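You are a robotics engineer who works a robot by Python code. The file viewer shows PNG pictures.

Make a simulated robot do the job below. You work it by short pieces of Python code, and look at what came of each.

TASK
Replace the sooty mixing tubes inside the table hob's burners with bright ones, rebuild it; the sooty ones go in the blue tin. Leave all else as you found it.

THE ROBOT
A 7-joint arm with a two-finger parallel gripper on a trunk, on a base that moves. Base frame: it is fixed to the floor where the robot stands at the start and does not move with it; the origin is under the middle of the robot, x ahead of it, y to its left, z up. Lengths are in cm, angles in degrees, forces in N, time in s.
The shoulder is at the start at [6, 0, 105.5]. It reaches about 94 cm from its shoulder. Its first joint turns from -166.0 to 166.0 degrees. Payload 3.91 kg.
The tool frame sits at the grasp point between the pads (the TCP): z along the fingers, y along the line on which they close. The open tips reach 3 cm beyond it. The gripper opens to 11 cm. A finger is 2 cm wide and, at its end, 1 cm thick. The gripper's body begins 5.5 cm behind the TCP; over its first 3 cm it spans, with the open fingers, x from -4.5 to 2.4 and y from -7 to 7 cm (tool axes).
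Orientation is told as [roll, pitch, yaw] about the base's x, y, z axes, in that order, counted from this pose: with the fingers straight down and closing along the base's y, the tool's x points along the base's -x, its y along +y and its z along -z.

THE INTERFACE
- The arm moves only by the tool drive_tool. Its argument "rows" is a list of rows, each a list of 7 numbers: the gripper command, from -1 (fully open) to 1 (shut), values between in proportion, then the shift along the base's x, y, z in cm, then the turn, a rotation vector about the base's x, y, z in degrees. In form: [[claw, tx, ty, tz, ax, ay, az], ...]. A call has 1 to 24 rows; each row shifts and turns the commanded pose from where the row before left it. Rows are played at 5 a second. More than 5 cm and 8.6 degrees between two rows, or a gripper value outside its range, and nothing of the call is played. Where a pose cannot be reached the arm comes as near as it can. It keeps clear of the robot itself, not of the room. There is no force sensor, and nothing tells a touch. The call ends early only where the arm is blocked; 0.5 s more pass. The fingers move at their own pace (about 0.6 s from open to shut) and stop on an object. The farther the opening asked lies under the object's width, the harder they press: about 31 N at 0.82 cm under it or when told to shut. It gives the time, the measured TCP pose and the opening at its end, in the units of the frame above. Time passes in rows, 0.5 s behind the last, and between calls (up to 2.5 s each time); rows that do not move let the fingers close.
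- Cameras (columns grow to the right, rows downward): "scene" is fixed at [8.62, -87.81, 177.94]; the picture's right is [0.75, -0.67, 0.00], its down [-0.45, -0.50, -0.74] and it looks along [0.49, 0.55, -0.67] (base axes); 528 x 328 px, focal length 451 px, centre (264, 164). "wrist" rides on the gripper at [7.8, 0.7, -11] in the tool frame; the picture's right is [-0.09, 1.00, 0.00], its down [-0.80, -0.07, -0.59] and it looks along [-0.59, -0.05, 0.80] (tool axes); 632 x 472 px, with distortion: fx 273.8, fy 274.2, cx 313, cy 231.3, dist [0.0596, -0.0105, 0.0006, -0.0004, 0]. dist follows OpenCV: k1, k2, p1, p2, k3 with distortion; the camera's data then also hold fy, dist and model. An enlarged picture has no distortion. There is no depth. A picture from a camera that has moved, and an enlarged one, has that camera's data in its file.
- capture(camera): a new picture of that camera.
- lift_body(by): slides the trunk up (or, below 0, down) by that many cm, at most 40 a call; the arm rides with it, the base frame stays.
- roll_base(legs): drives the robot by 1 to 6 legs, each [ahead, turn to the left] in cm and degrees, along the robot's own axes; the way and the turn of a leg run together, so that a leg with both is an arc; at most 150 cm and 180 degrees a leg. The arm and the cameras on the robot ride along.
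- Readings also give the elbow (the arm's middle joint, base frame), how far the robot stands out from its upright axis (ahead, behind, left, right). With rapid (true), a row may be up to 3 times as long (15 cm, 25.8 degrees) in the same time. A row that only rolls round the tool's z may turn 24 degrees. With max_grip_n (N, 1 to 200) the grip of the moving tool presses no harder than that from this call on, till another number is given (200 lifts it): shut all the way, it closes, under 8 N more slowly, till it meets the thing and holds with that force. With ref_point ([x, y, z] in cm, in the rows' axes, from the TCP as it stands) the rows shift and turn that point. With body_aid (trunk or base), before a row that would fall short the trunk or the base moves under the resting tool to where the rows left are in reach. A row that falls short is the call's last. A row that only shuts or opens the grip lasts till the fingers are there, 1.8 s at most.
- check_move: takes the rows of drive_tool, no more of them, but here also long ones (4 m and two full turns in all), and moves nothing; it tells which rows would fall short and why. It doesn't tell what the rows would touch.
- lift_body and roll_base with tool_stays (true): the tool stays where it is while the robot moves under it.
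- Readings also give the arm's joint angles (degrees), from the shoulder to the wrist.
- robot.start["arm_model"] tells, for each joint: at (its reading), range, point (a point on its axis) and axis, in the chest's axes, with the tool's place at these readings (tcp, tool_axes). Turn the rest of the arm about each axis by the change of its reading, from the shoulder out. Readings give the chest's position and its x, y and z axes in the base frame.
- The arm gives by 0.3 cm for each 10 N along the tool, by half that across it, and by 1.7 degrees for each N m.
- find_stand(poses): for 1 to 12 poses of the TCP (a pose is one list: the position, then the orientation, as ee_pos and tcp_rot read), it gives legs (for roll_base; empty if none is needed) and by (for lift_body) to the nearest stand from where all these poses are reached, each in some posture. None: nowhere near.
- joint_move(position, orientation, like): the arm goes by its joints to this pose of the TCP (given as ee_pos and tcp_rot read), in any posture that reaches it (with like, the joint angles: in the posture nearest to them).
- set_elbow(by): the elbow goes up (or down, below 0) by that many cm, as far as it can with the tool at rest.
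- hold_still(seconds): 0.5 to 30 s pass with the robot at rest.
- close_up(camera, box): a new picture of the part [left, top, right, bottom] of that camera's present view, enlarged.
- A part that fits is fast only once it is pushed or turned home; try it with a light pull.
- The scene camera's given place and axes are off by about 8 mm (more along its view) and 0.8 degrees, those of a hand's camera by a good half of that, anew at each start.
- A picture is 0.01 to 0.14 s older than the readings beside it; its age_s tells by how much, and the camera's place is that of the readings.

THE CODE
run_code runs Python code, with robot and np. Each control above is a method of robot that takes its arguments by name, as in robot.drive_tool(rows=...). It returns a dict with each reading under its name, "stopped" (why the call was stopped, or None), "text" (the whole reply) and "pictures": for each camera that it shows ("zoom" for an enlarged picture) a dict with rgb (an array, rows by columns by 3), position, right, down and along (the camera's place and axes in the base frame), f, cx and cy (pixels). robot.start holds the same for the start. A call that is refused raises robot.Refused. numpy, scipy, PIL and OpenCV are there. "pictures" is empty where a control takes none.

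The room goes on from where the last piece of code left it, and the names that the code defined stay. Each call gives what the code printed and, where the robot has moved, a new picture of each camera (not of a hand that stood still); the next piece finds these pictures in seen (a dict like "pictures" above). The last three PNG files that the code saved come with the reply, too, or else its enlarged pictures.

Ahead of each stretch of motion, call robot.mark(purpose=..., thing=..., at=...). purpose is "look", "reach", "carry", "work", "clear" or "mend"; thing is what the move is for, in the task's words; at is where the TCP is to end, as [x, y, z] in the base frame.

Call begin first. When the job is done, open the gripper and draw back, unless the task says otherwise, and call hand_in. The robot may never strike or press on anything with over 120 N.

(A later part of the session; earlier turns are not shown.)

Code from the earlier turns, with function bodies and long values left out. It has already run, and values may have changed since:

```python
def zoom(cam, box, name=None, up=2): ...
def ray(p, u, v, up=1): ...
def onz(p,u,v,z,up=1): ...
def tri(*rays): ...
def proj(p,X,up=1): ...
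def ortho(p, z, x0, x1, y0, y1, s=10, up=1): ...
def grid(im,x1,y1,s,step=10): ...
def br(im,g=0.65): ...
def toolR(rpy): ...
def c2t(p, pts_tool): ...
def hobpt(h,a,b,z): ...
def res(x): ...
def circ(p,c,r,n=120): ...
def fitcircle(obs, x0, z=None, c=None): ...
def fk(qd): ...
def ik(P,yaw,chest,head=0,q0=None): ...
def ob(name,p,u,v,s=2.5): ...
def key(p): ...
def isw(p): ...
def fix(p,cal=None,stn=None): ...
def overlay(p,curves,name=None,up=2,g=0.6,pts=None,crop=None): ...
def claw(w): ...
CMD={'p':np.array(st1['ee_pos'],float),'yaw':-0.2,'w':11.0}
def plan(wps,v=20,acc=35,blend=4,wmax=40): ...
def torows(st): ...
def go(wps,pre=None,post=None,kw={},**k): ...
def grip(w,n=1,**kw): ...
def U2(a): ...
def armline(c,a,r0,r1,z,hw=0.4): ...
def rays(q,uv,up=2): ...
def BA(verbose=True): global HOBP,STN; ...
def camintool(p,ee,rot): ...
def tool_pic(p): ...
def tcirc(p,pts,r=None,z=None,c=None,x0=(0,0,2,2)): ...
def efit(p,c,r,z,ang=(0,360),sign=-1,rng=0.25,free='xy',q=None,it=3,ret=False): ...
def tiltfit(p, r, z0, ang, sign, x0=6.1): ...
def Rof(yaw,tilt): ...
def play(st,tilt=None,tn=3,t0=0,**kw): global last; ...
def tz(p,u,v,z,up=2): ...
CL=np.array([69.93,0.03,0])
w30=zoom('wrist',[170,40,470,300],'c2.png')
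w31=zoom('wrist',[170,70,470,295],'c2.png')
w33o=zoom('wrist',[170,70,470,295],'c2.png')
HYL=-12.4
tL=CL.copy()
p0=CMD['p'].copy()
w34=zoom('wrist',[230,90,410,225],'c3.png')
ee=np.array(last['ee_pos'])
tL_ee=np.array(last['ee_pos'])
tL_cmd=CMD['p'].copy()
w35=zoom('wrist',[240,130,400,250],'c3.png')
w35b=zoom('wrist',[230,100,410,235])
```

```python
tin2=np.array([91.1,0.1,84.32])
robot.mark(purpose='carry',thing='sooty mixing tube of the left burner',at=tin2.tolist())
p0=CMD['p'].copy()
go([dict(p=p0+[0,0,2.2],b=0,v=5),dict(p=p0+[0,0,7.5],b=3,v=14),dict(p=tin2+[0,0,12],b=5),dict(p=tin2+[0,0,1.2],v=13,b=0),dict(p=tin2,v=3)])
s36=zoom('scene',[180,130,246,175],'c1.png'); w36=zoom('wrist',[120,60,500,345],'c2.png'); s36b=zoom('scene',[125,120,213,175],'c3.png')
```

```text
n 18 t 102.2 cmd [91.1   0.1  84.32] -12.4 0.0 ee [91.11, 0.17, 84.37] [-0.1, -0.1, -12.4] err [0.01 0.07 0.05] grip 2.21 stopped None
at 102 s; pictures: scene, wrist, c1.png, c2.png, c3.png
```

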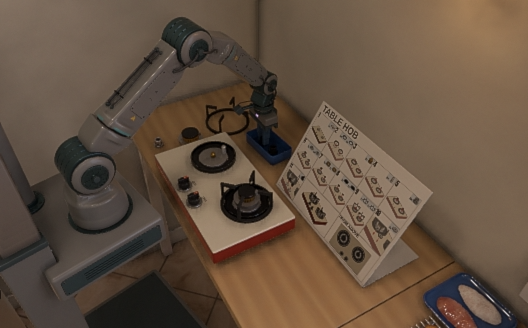

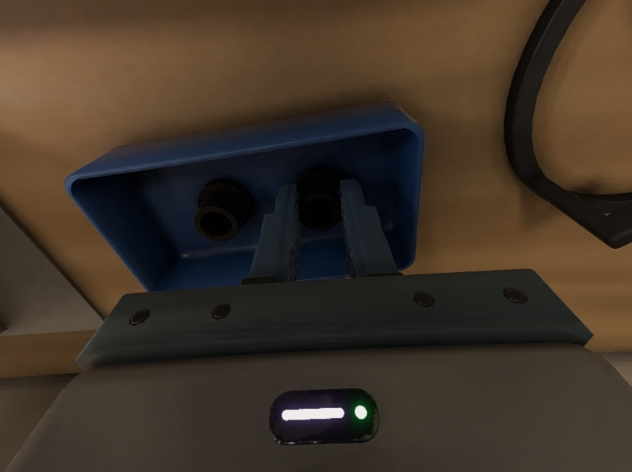

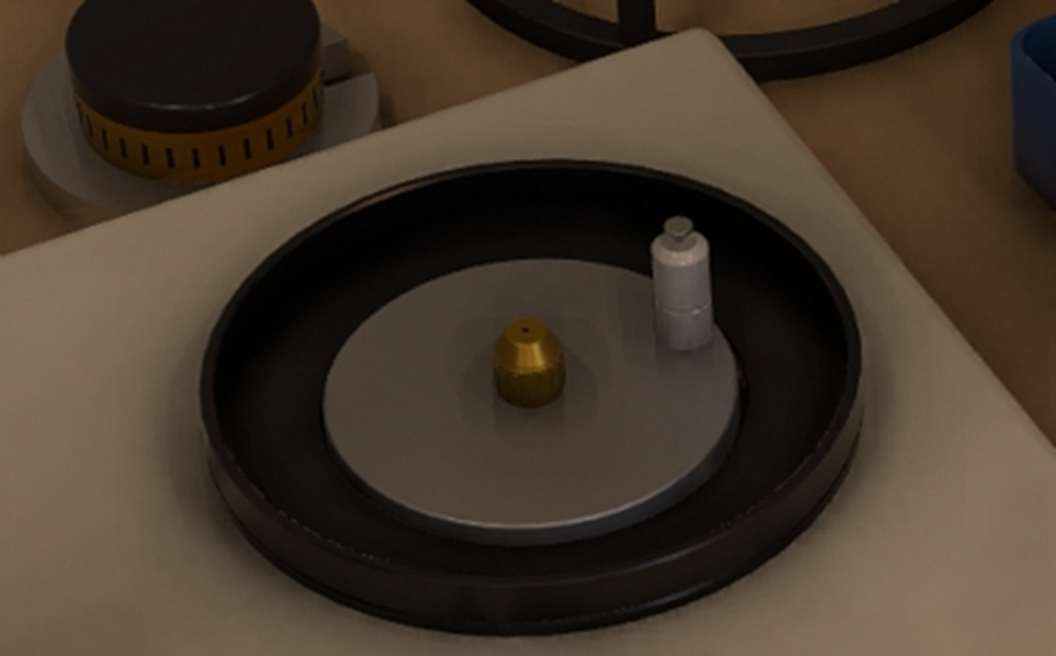

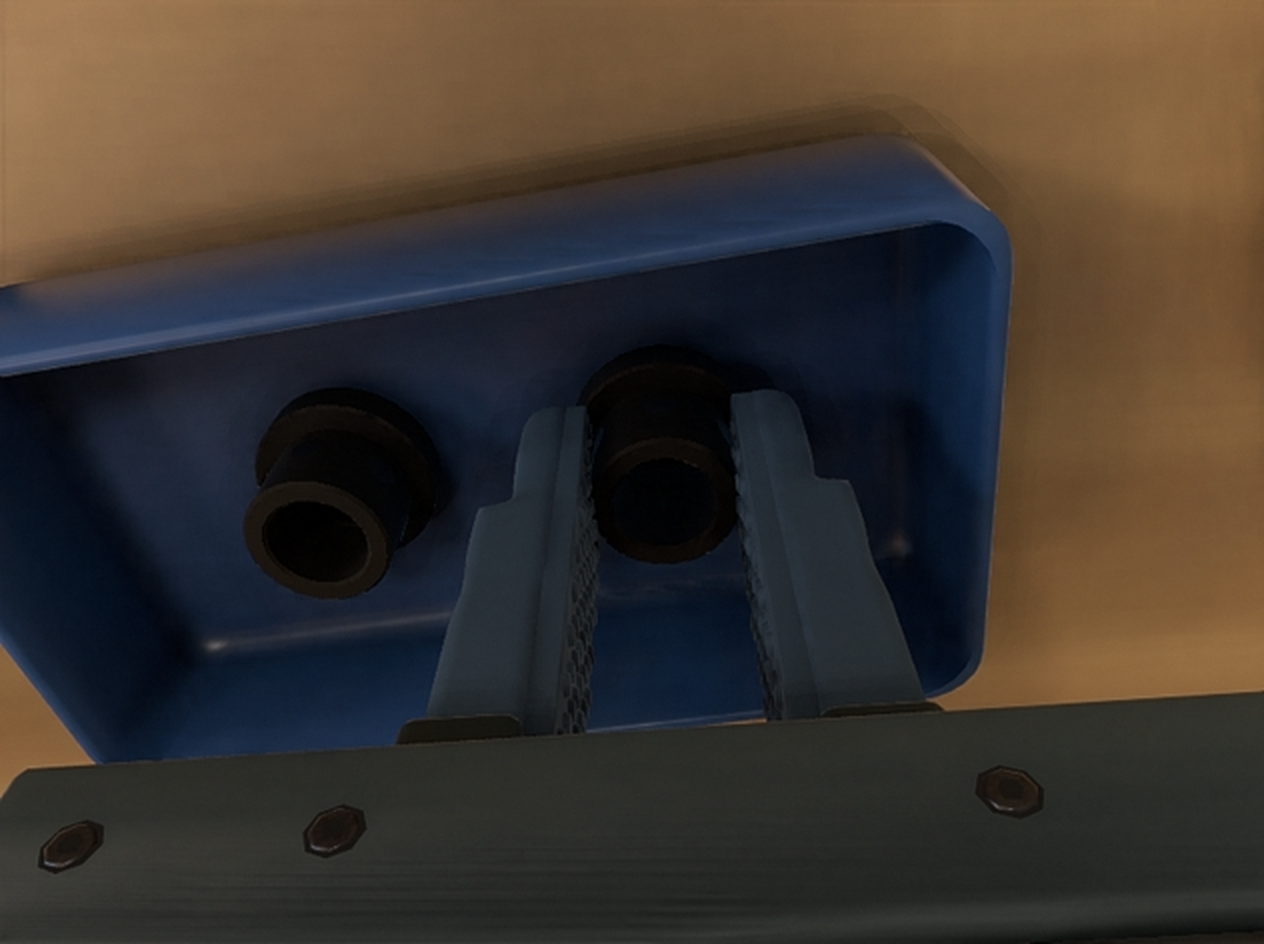

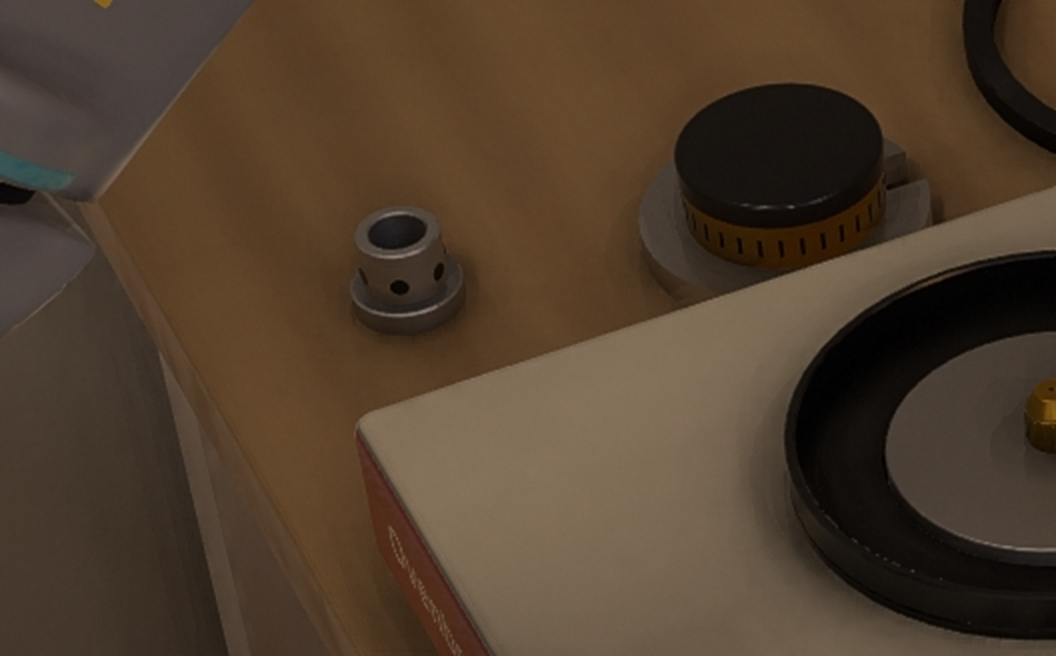

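```python
n2=onz(fix(s36b),398,231,82.5,2); print(n2); n2[2]=84.1
robot.mark(purpose='clear',thing='sooty mixing tube of the left burner',at=(tin2+[0,0,5]).tolist())
grip(3.7,1)
robot.mark(purpose='reach',thing='bright mixing tube left of the hob',at=n2.tolist())
p0=CMD['p'].copy()
go([dict(p=p0+[0,0,3.5],b=0,v=12),dict(p=p0+[0,0,9.5],b=5),dict(p=n2+[0,0,9.5],b=5,w=4.2),dict(p=n2+[0,0,3.2],v=12)])
w37=zoom('wrist',[240,100,400,220],'c3.png'); s37=zoom('scene',[125,110,213,165],'c1.png')
```

```text
[64.407 23.558 82.5  ]
n 1 t 102.7 cmd [91.1   0.1  84.32] -12.4 0.0 ee [91.17, 0.1, 84.18] [-0.1, -0.1, -12.4] err [ 0.07  0.   -0.14] grip 3.73 stopped None
n 17 t 106.6 cmd [64.407 23.558 87.3  ] -12.4 0.0 ee [64.31, 23.69, 87.17] [0.2, 0.1, -12.5] err [-0.097  0.132 -0.13 ] grip 4.26 stopped None
at 107 s; pictures: scene, wrist, c3.png, c1.png
```

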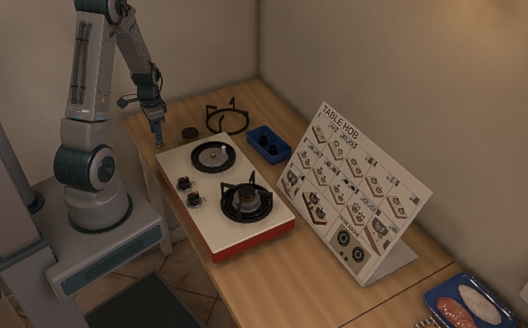

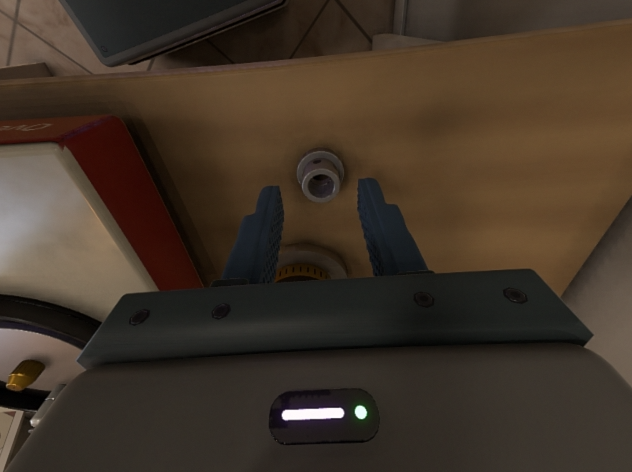

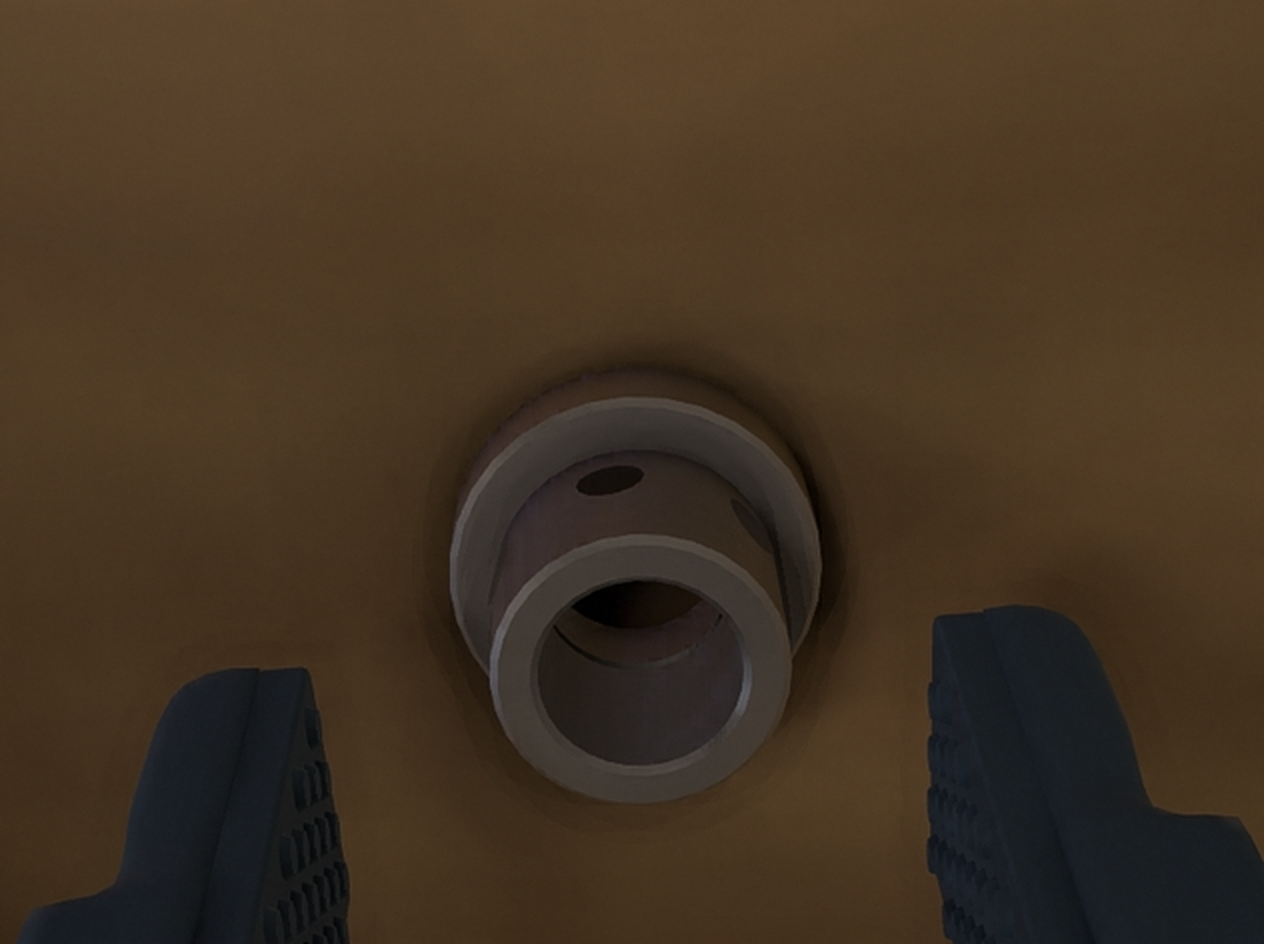

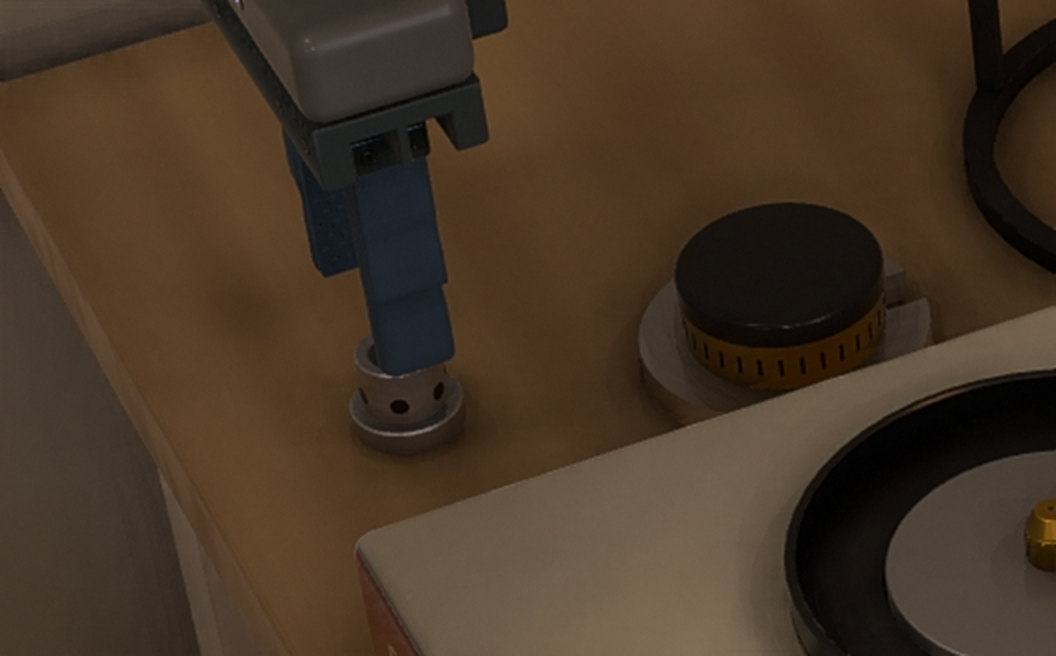

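```python
ee=np.array(last['ee_pos'])
c=tcirc(w37,[(530,680),(560,608),(640,575),(720,604),(752,675),(722,745),(642,775),(562,748)],z=ee[2]-82.52); print(c)
tgt=CMD['p']-(c[0][0]+0.1)*U2(HYL)+c[0][1]*U2(HYL+90); tgt[2]=84.2; print(tgt)
go([dict(p=tgt,v=6,w=3.8)],post=[2.7,1.8,0])
w38=zoom('wrist',[240,130,400,250],'c3.png')
```

```text
(array([-0.196,  0.116,  4.65 ,  0.873]), np.float64(0.011))
[64.526 23.651 84.2  ]
n 7 t 109.0 cmd [64.526 23.651 84.2  ] -12.4 0.0 ee [64.53, 23.85, 84.06] [0.1, 0.1, -12.5] err [ 0.004  0.199 -0.14 ] grip 2.27 stopped None
at 109 s; pictures: scene, wrist, c3.png
```

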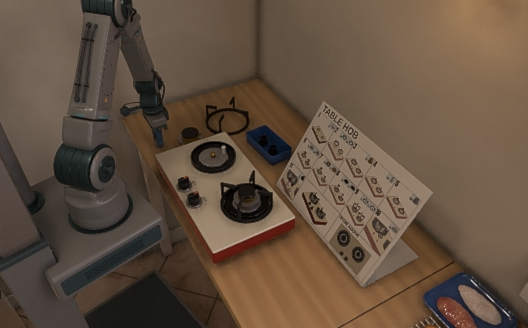

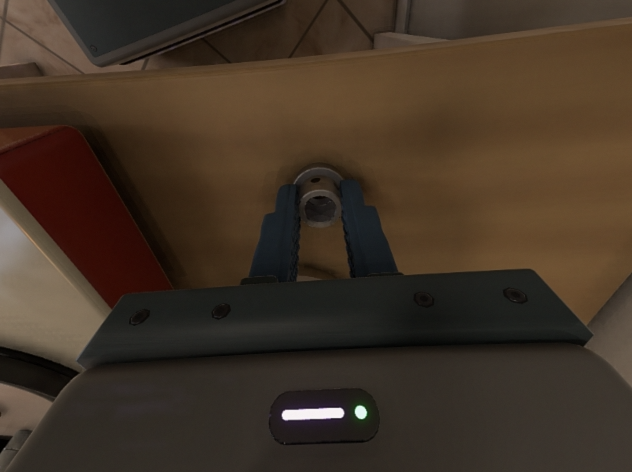

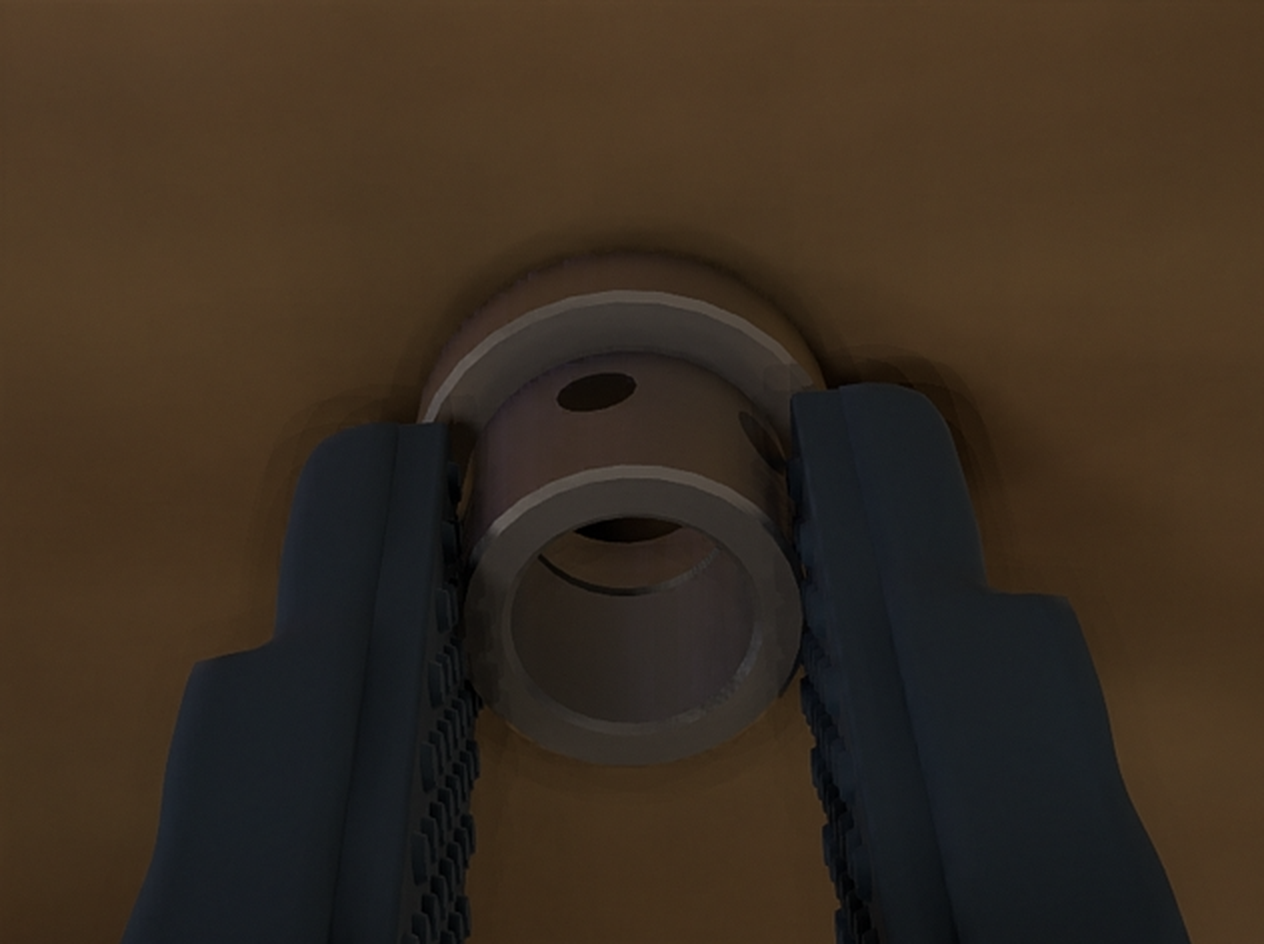

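```python
cn=tcirc(w38,[(502,622),(535,548),(632,515),(728,547),(764,622),(730,700),(633,733),(540,703)],z=84.06-82.52); print('new',cn)
print('flange',tcirc(w38,[(470,318),(540,269),(625,250),(720,268),(790,322)],z=4.06,r=1.6), 'old',tcirc(w35,[(470,341),(540,297),(630,279),(720,297),(790,355)],z=3.94,r=1.6))
tgtL=tL_cmd+0.2*U2(HYL); tgtL[2]=90.8
robot.mark(purpose='carry',thing='bright mixing tube, to the left burner',at=tgtL.tolist())
p0=CMD['p'].copy()
go([dict(p=p0+[0,0,2],b=0,v=8),dict(p=p0+[0,0,13],b=6),dict(p=tgtL+[0,0,7],b=3),dict(p=tgtL+[0,0,2.8],v=10)])
w39=zoom('wrist',[230,90,410,225],'c3.png'); s39=zoom('scene',[180,130,246,175],'c1.png')
ee=np.array(last['ee_pos']); print('seat',efit(w39,(0.1,0),4.33,ee[2]-86.78,ang=[(-112,112)],free='xyr',rng=0.35))
```

```text
new (array([ 0.079, -0.003,  1.54 ,  0.866]), np.float64(0.018))
flange (array([0.049, 0.007, 4.06 , 1.6  ]), np.float64(0.018)) old (array([-0.112, -0.036,  3.94 ,  1.6  ]), np.float64(0.02))
n 15 t 112.4 cmd [70.155 -0.063 93.6  ] -12.4 0.0 ee [70.05, -0.08, 93.5] [0.1, 0.0, -12.5] err [-0.105 -0.017 -0.1  ] grip 2.27 stopped None
seat (array([0.1  , 0.068, 6.72 , 4.316]), 75, 0.01)
at 112 s; pictures: scene, wrist, c3.png, c1.png
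```

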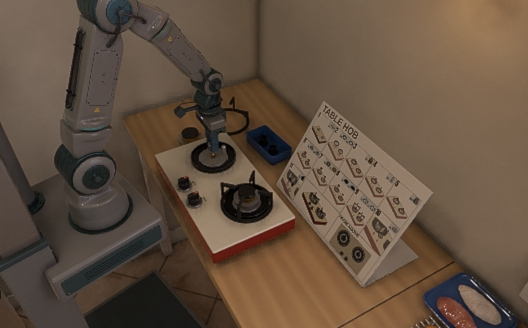

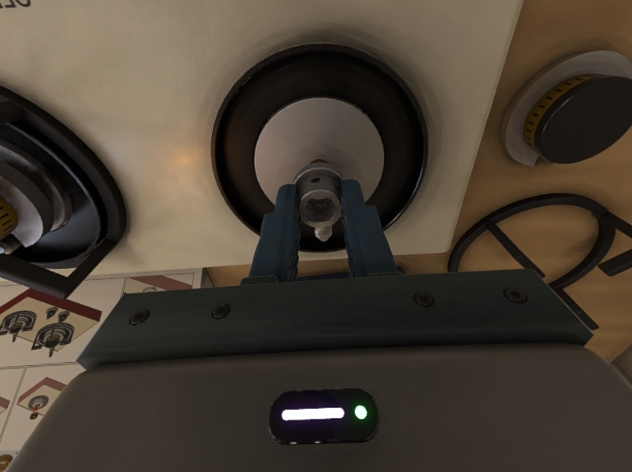

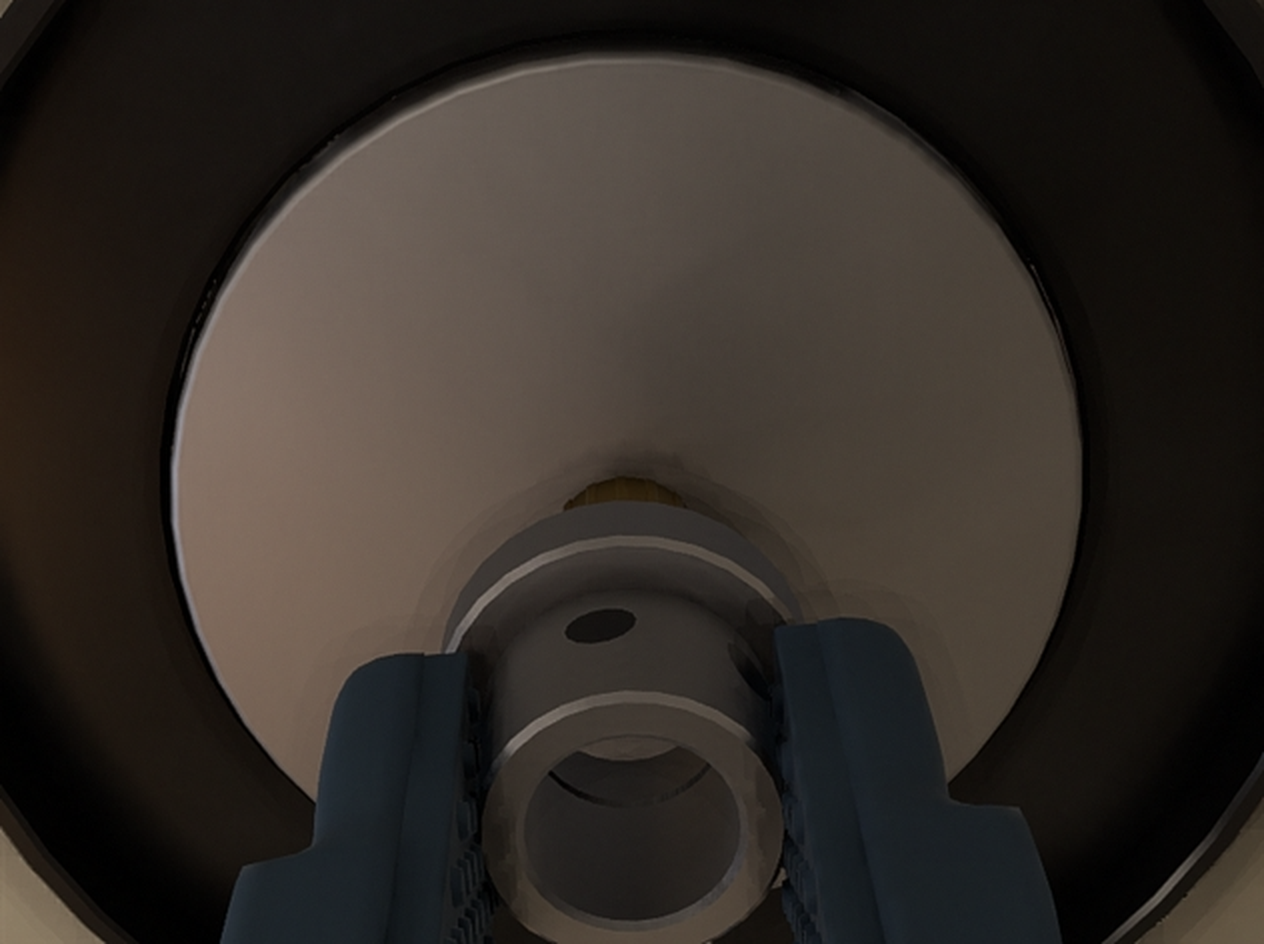

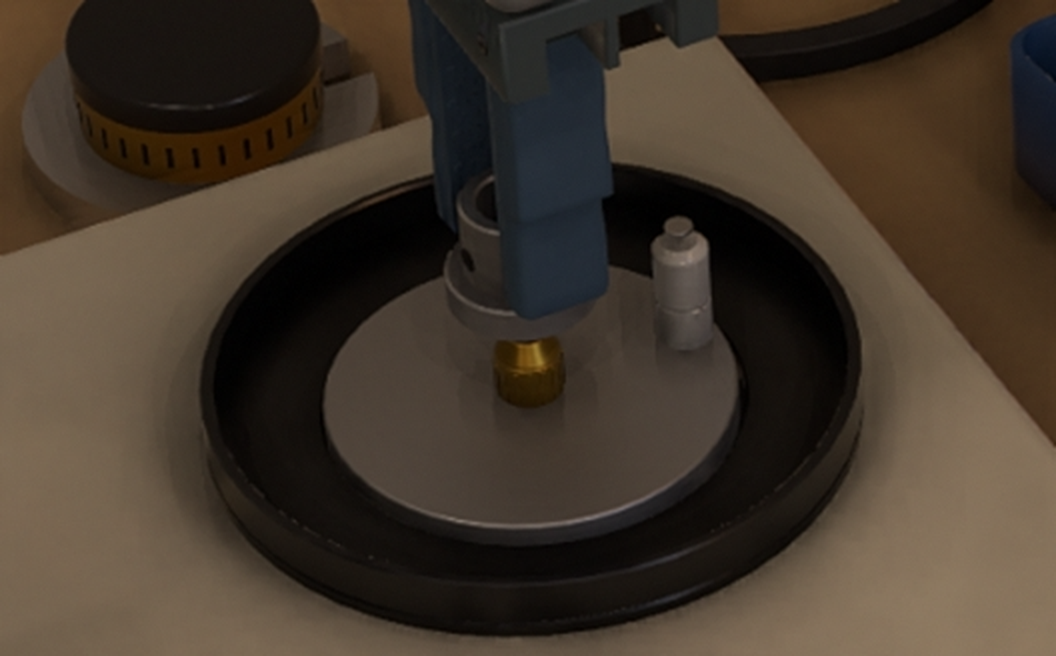

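```python
tgt=CMD['p']+0.04*U2(HYL+90); tgt[2]=90.8
go([dict(p=tgt,v=3)])
w40=zoom('wrist',[230,100,410,235],'c3.png'); s40=zoom('scene',[180,130,246,175],'c1.png')
ee=np.array(last['ee_pos']); print('seat',efit(w40,(0.1,0),4.31,4.06,ang=[(-100,100),(150,165),(195,210)],free='xyr',rng=0.35))
```

```text
n 6 t 113.9 cmd [70.164 -0.024 90.8  ] -12.4 0.0 ee [70.18, 0.03, 90.88] [0.2, 0.0, -12.5] err [0.016 0.054 0.08 ] grip 2.28 stopped None
seat (array([ 0.208, -0.011,  4.06 ,  4.309]), 68, 0.01)
at 114 s; pictures: scene, wrist, c3.png, c1.png
```

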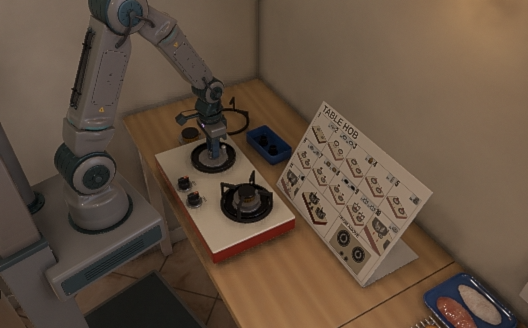

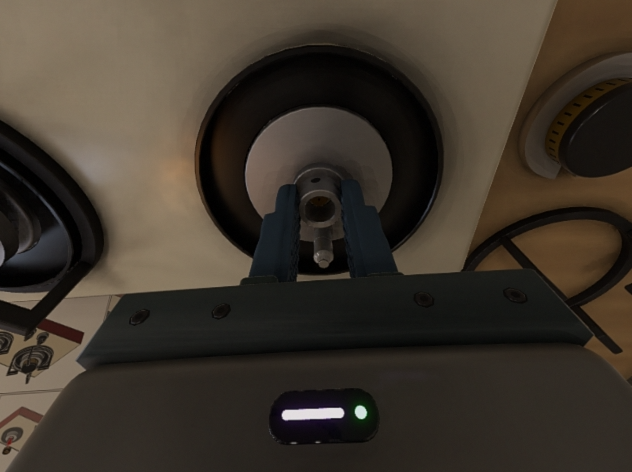

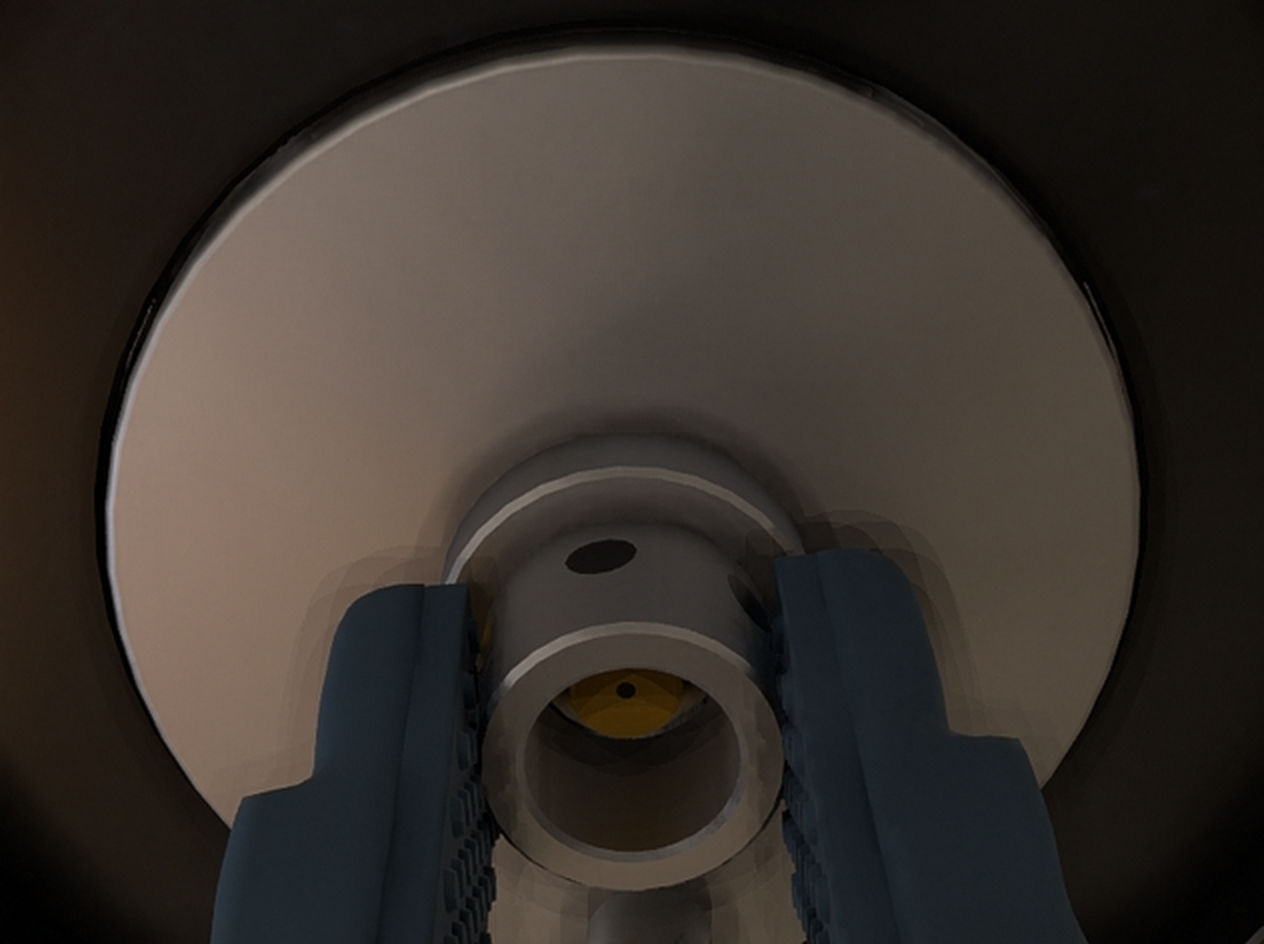

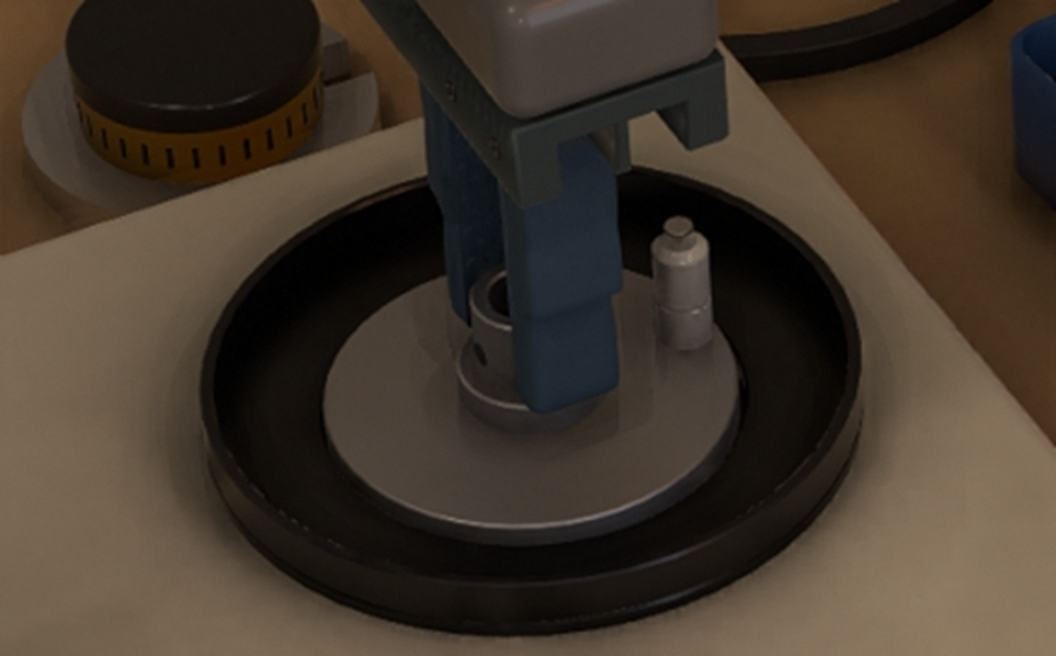

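```python
robot.mark(purpose='clear',thing='bright mixing tube in the left burner',at=(tL+[0,0,4]).tolist())
play([np.r_[CMD['p'],HYL,2.6],np.r_[CMD['p'],HYL,3.8]])
w41=zoom('wrist',[230,100,410,235],'c3.png')
sp2=np.array([74.24,18.98,83.1])
robot.mark(purpose='reach',thing='burner base with its ring and cap, left burner',at=sp2.tolist())
p0=CMD['p'].copy()
go([dict(p=p0+[0,0,2.5],b=0,v=10),dict(p=p0+[0,0,6.5],b=3),dict(p=sp2+[0,0,13.5],b=6,w=9.7),dict(p=sp2+[0,0,4.2],v=14)])
w42=zoom('wrist',[170,40,470,265],'c2.png'); s42=zoom('scene',[180,130,246,175],'c1.png')
ee=np.array(last['ee_pos']); b=efit(w42,(-0.1,0),4.15,ee[2]-80.98,ang=[(-100,100)],free='xyr',rng=0.35,sign=0); print(b)
```

```text
n 2 t 114.9 cmd [70.164 -0.024 90.8  ] -12.4 0.0 ee [70.18, 0.02, 90.66] [0.1, 0.1, -12.5] err [ 0.016  0.044 -0.14 ] grip 3.76 stopped None
n 13 t 118.0 cmd [74.24 18.98 87.3 ] -12.4 0.0 ee [74.19, 19.01, 87.28] [0.0, -0.4, -12.5] err [-0.05  0.03 -0.02] grip 9.66 stopped None
(array([-0.175,  0.087,  6.3  ,  4.169]), 67, 0.005)
at 118 s; pictures: scene, wrist, c3.png, c2.png, c1.png
```

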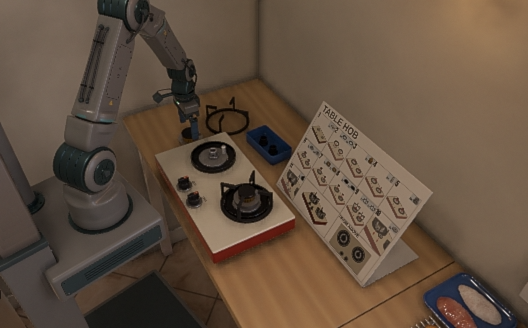

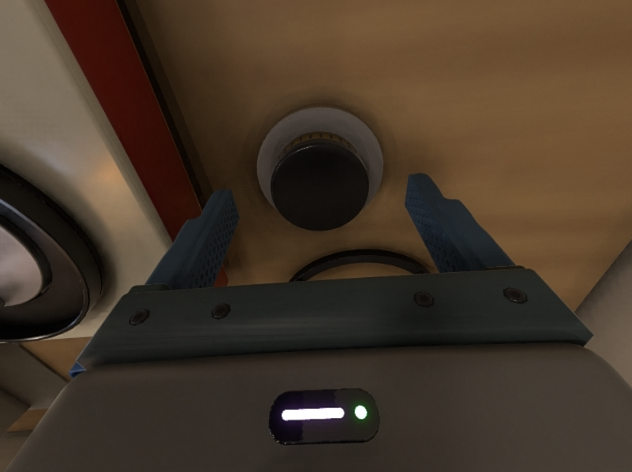

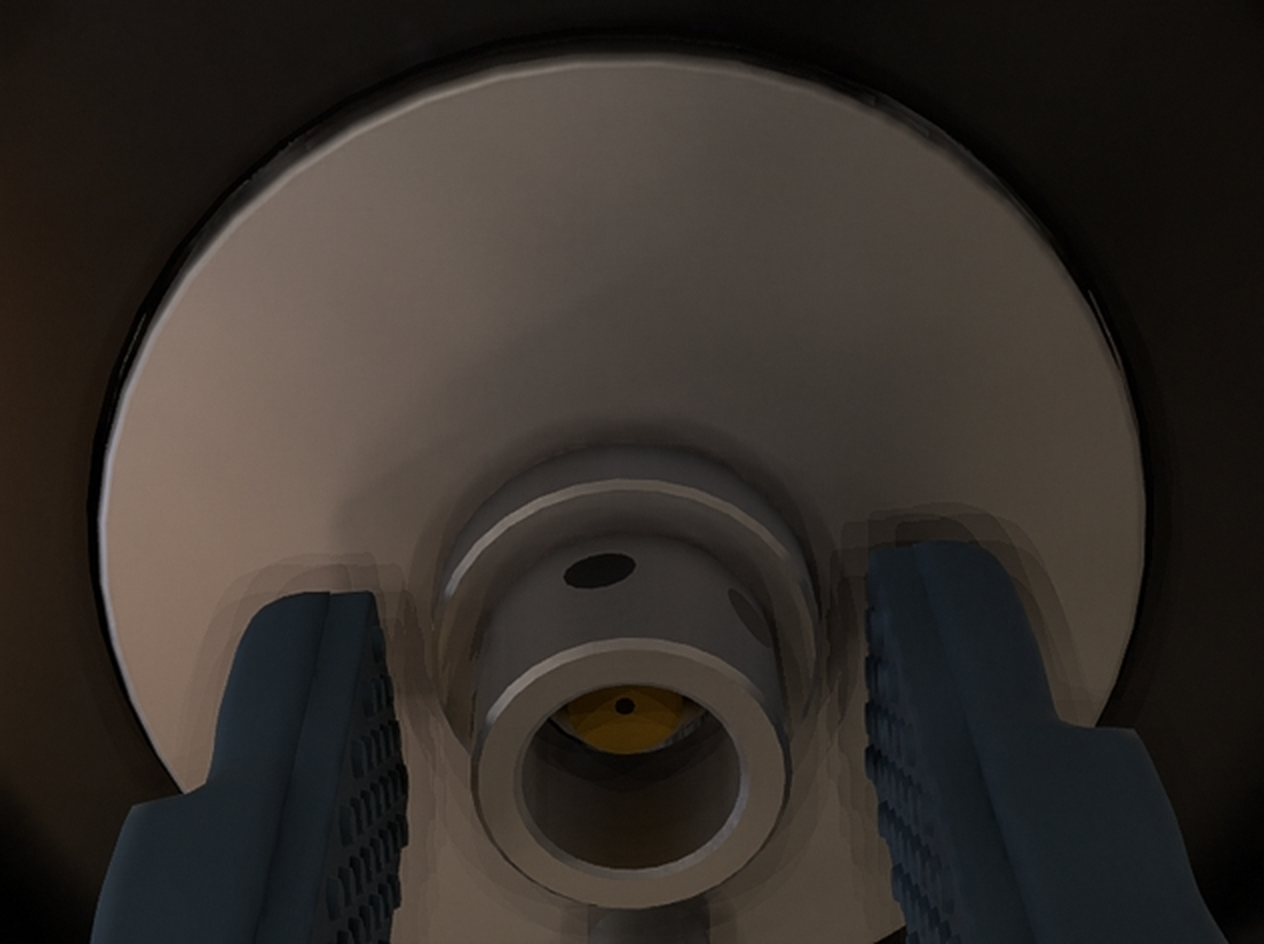

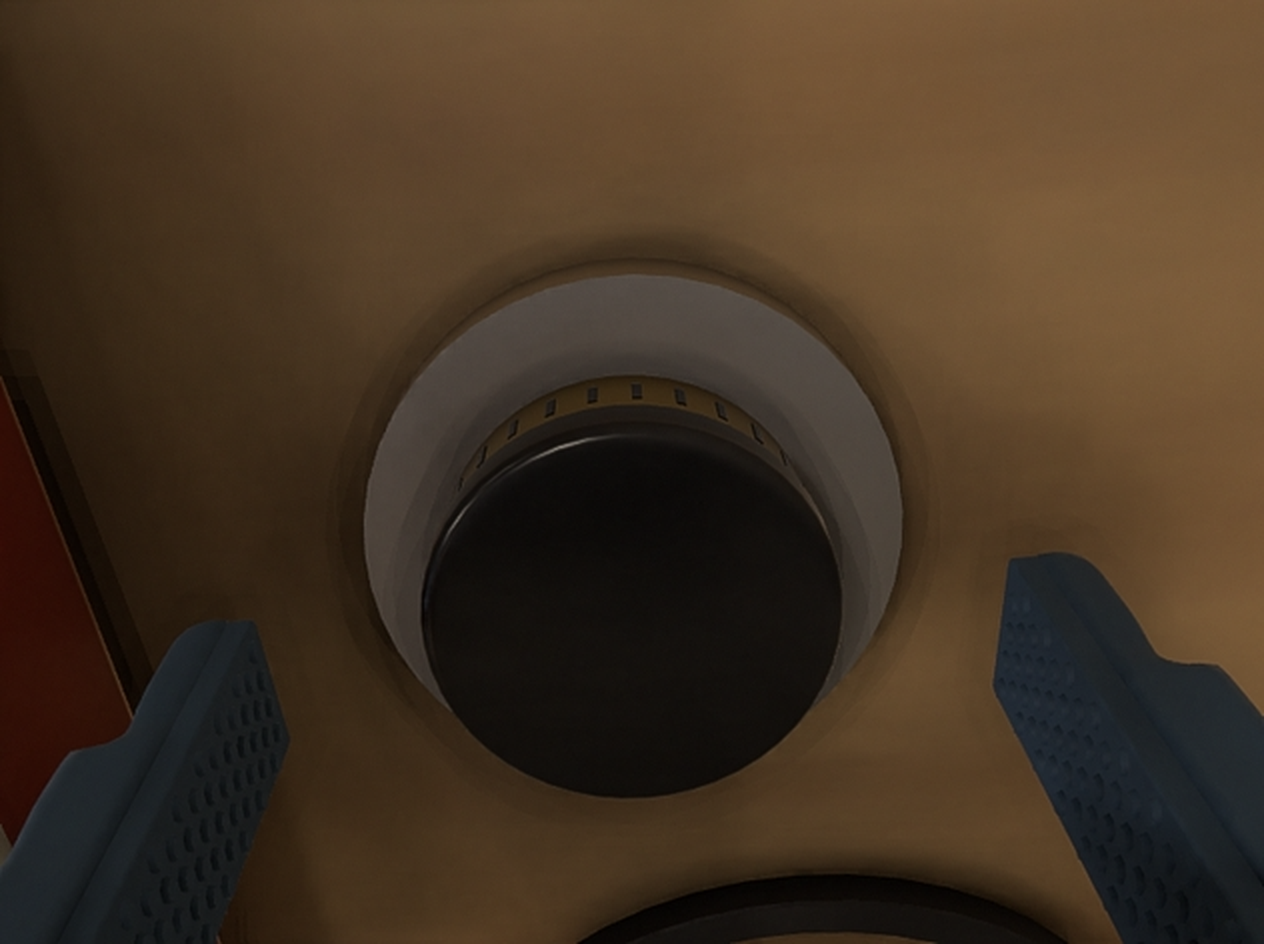

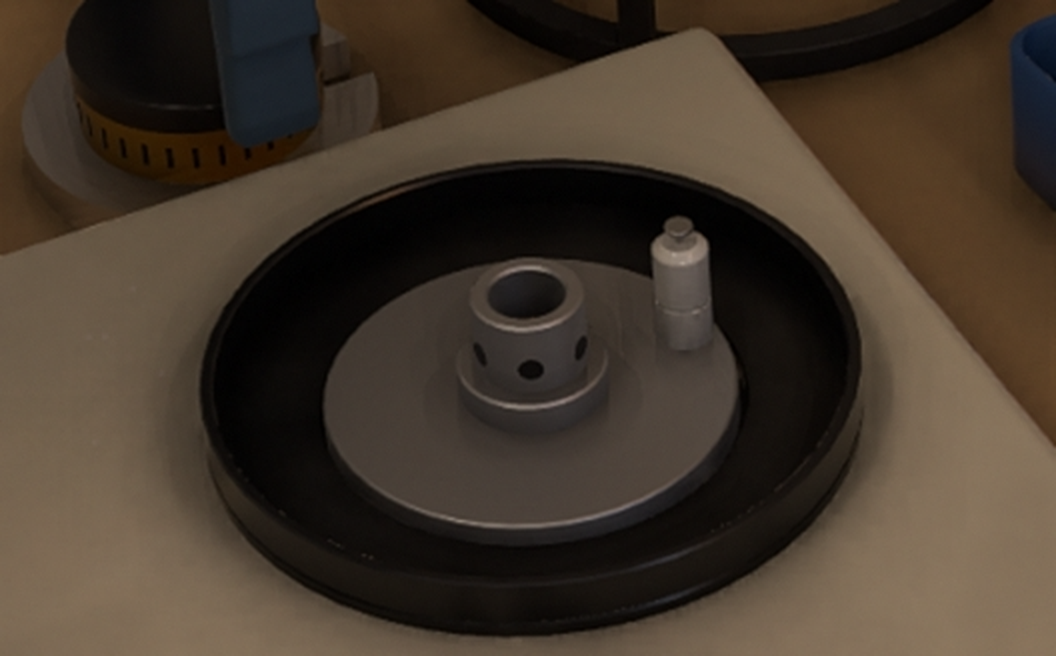

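```python
go([dict(p=[74.26,19.0,83.15],v=6,w=9.5)],post=[8.6,7.5,0])
ee_pick=np.array(last['ee_pos'])
w43=zoom('wrist',[170,70,470,295],'c3.png')
zt=ee_pick[2]-80.97
d43=efit(w43,(-0.1,0),4.15,zt,ang=[(-70,70)],free='xy',rng=0.2,sign=0); print('disc',d43)
assert 8.1<last['grip_width']<8.5
tgtB=np.array([69.95,-0.02,90.5])
robot.mark(purpose='carry',thing='burner base with its ring and cap, left burner',at=tgtB.tolist())
p0=CMD['p'].copy()
go([dict(p=p0+[0,0,2],b=0,v=7),dict(p=p0+[0,0,14],b=6),dict(p=tgtB+[0,0,7],b=3),dict(p=tgtB+[0,0,3.4],v=8)],v=16,acc=28)
w44=zoom('wrist',[170,40,470,300],'c2.png'); s44=zoom('scene',[180,125,246,175],'c1.png')
ee=np.array(last['ee_pos'])
print('tray',efit(w44,(0,0),6.8,ee[2]-87.55,ang=[(50,95),(-95,-50)],free='xy',sign=1))
print('tray r',efit(w44,(0,0),6.8,ee[2]-87.55,ang=[(50,95),(-95,-50)],free='xyr',sign=1))
print('seat',efit(w44,(0,0),4.32,ee[2]-86.78,ang=[(-55,55)],free='xy'))
print('ref seat',efit(w31,(0,-0.15),4.32,90.44-86.78,ang=[(-55,55)],free='xy'))
print('ref hover seat',efit(w30,(0,-0.1),4.32,94.31-86.78,ang=[(-55,55)],free='xy'), 'disc there',efit(w30,(0,-0.1),4.15,94.31-88.44,ang=[(-70,70)],free='xy'))
print('disc',efit(w44,(-0.1,0),4.15,zt,ang=[(-60,60)],free='xy',rng=0.15,sign=0))
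```

```text
n 8 t 120.3 cmd [74.26 19.   83.15] -12.4 0.0 ee [74.23, 19.01, 83.03] [0.0, -0.4, -12.6] err [-0.03  0.01 -0.12] grip 8.33 stopped None
disc (array([-0.098, -0.003,  2.06 ,  4.15 ]), 47, 0.005)
n 15 t 123.8 cmd [69.95 -0.02 93.9 ] -12.4 0.0 ee [70.02, -0.14, 93.75] [0.0, -0.4, -12.5] err [ 0.07 -0.12 -0.15] grip 8.33 stopped None
tray (array([0.088, 0.079, 6.2  , 6.8  ]), 30, 0.012)
tray r (array([0.046, 0.083, 6.2  , 6.821]), 30, 0.007)
seat (array([0.021, 0.105, 6.97 , 4.32 ]), 37, 0.007)
ref seat (array([-0.059, -0.117,  3.66 ,  4.32 ]), 35, 0.008)
ref hover seat (array([-0.032, -0.089,  7.53 ,  4.32 ]), 37, 0.005) disc there (array([-0.076, -0.124,  5.87 ,  4.15 ]), 45, 0.006)
disc (array([-0.096, -0.004,  2.06 ,  4.15 ]), 39, 0.003)
at 124 s; pictures: scene, wrist, c3.png, c2.png, c1.png
```

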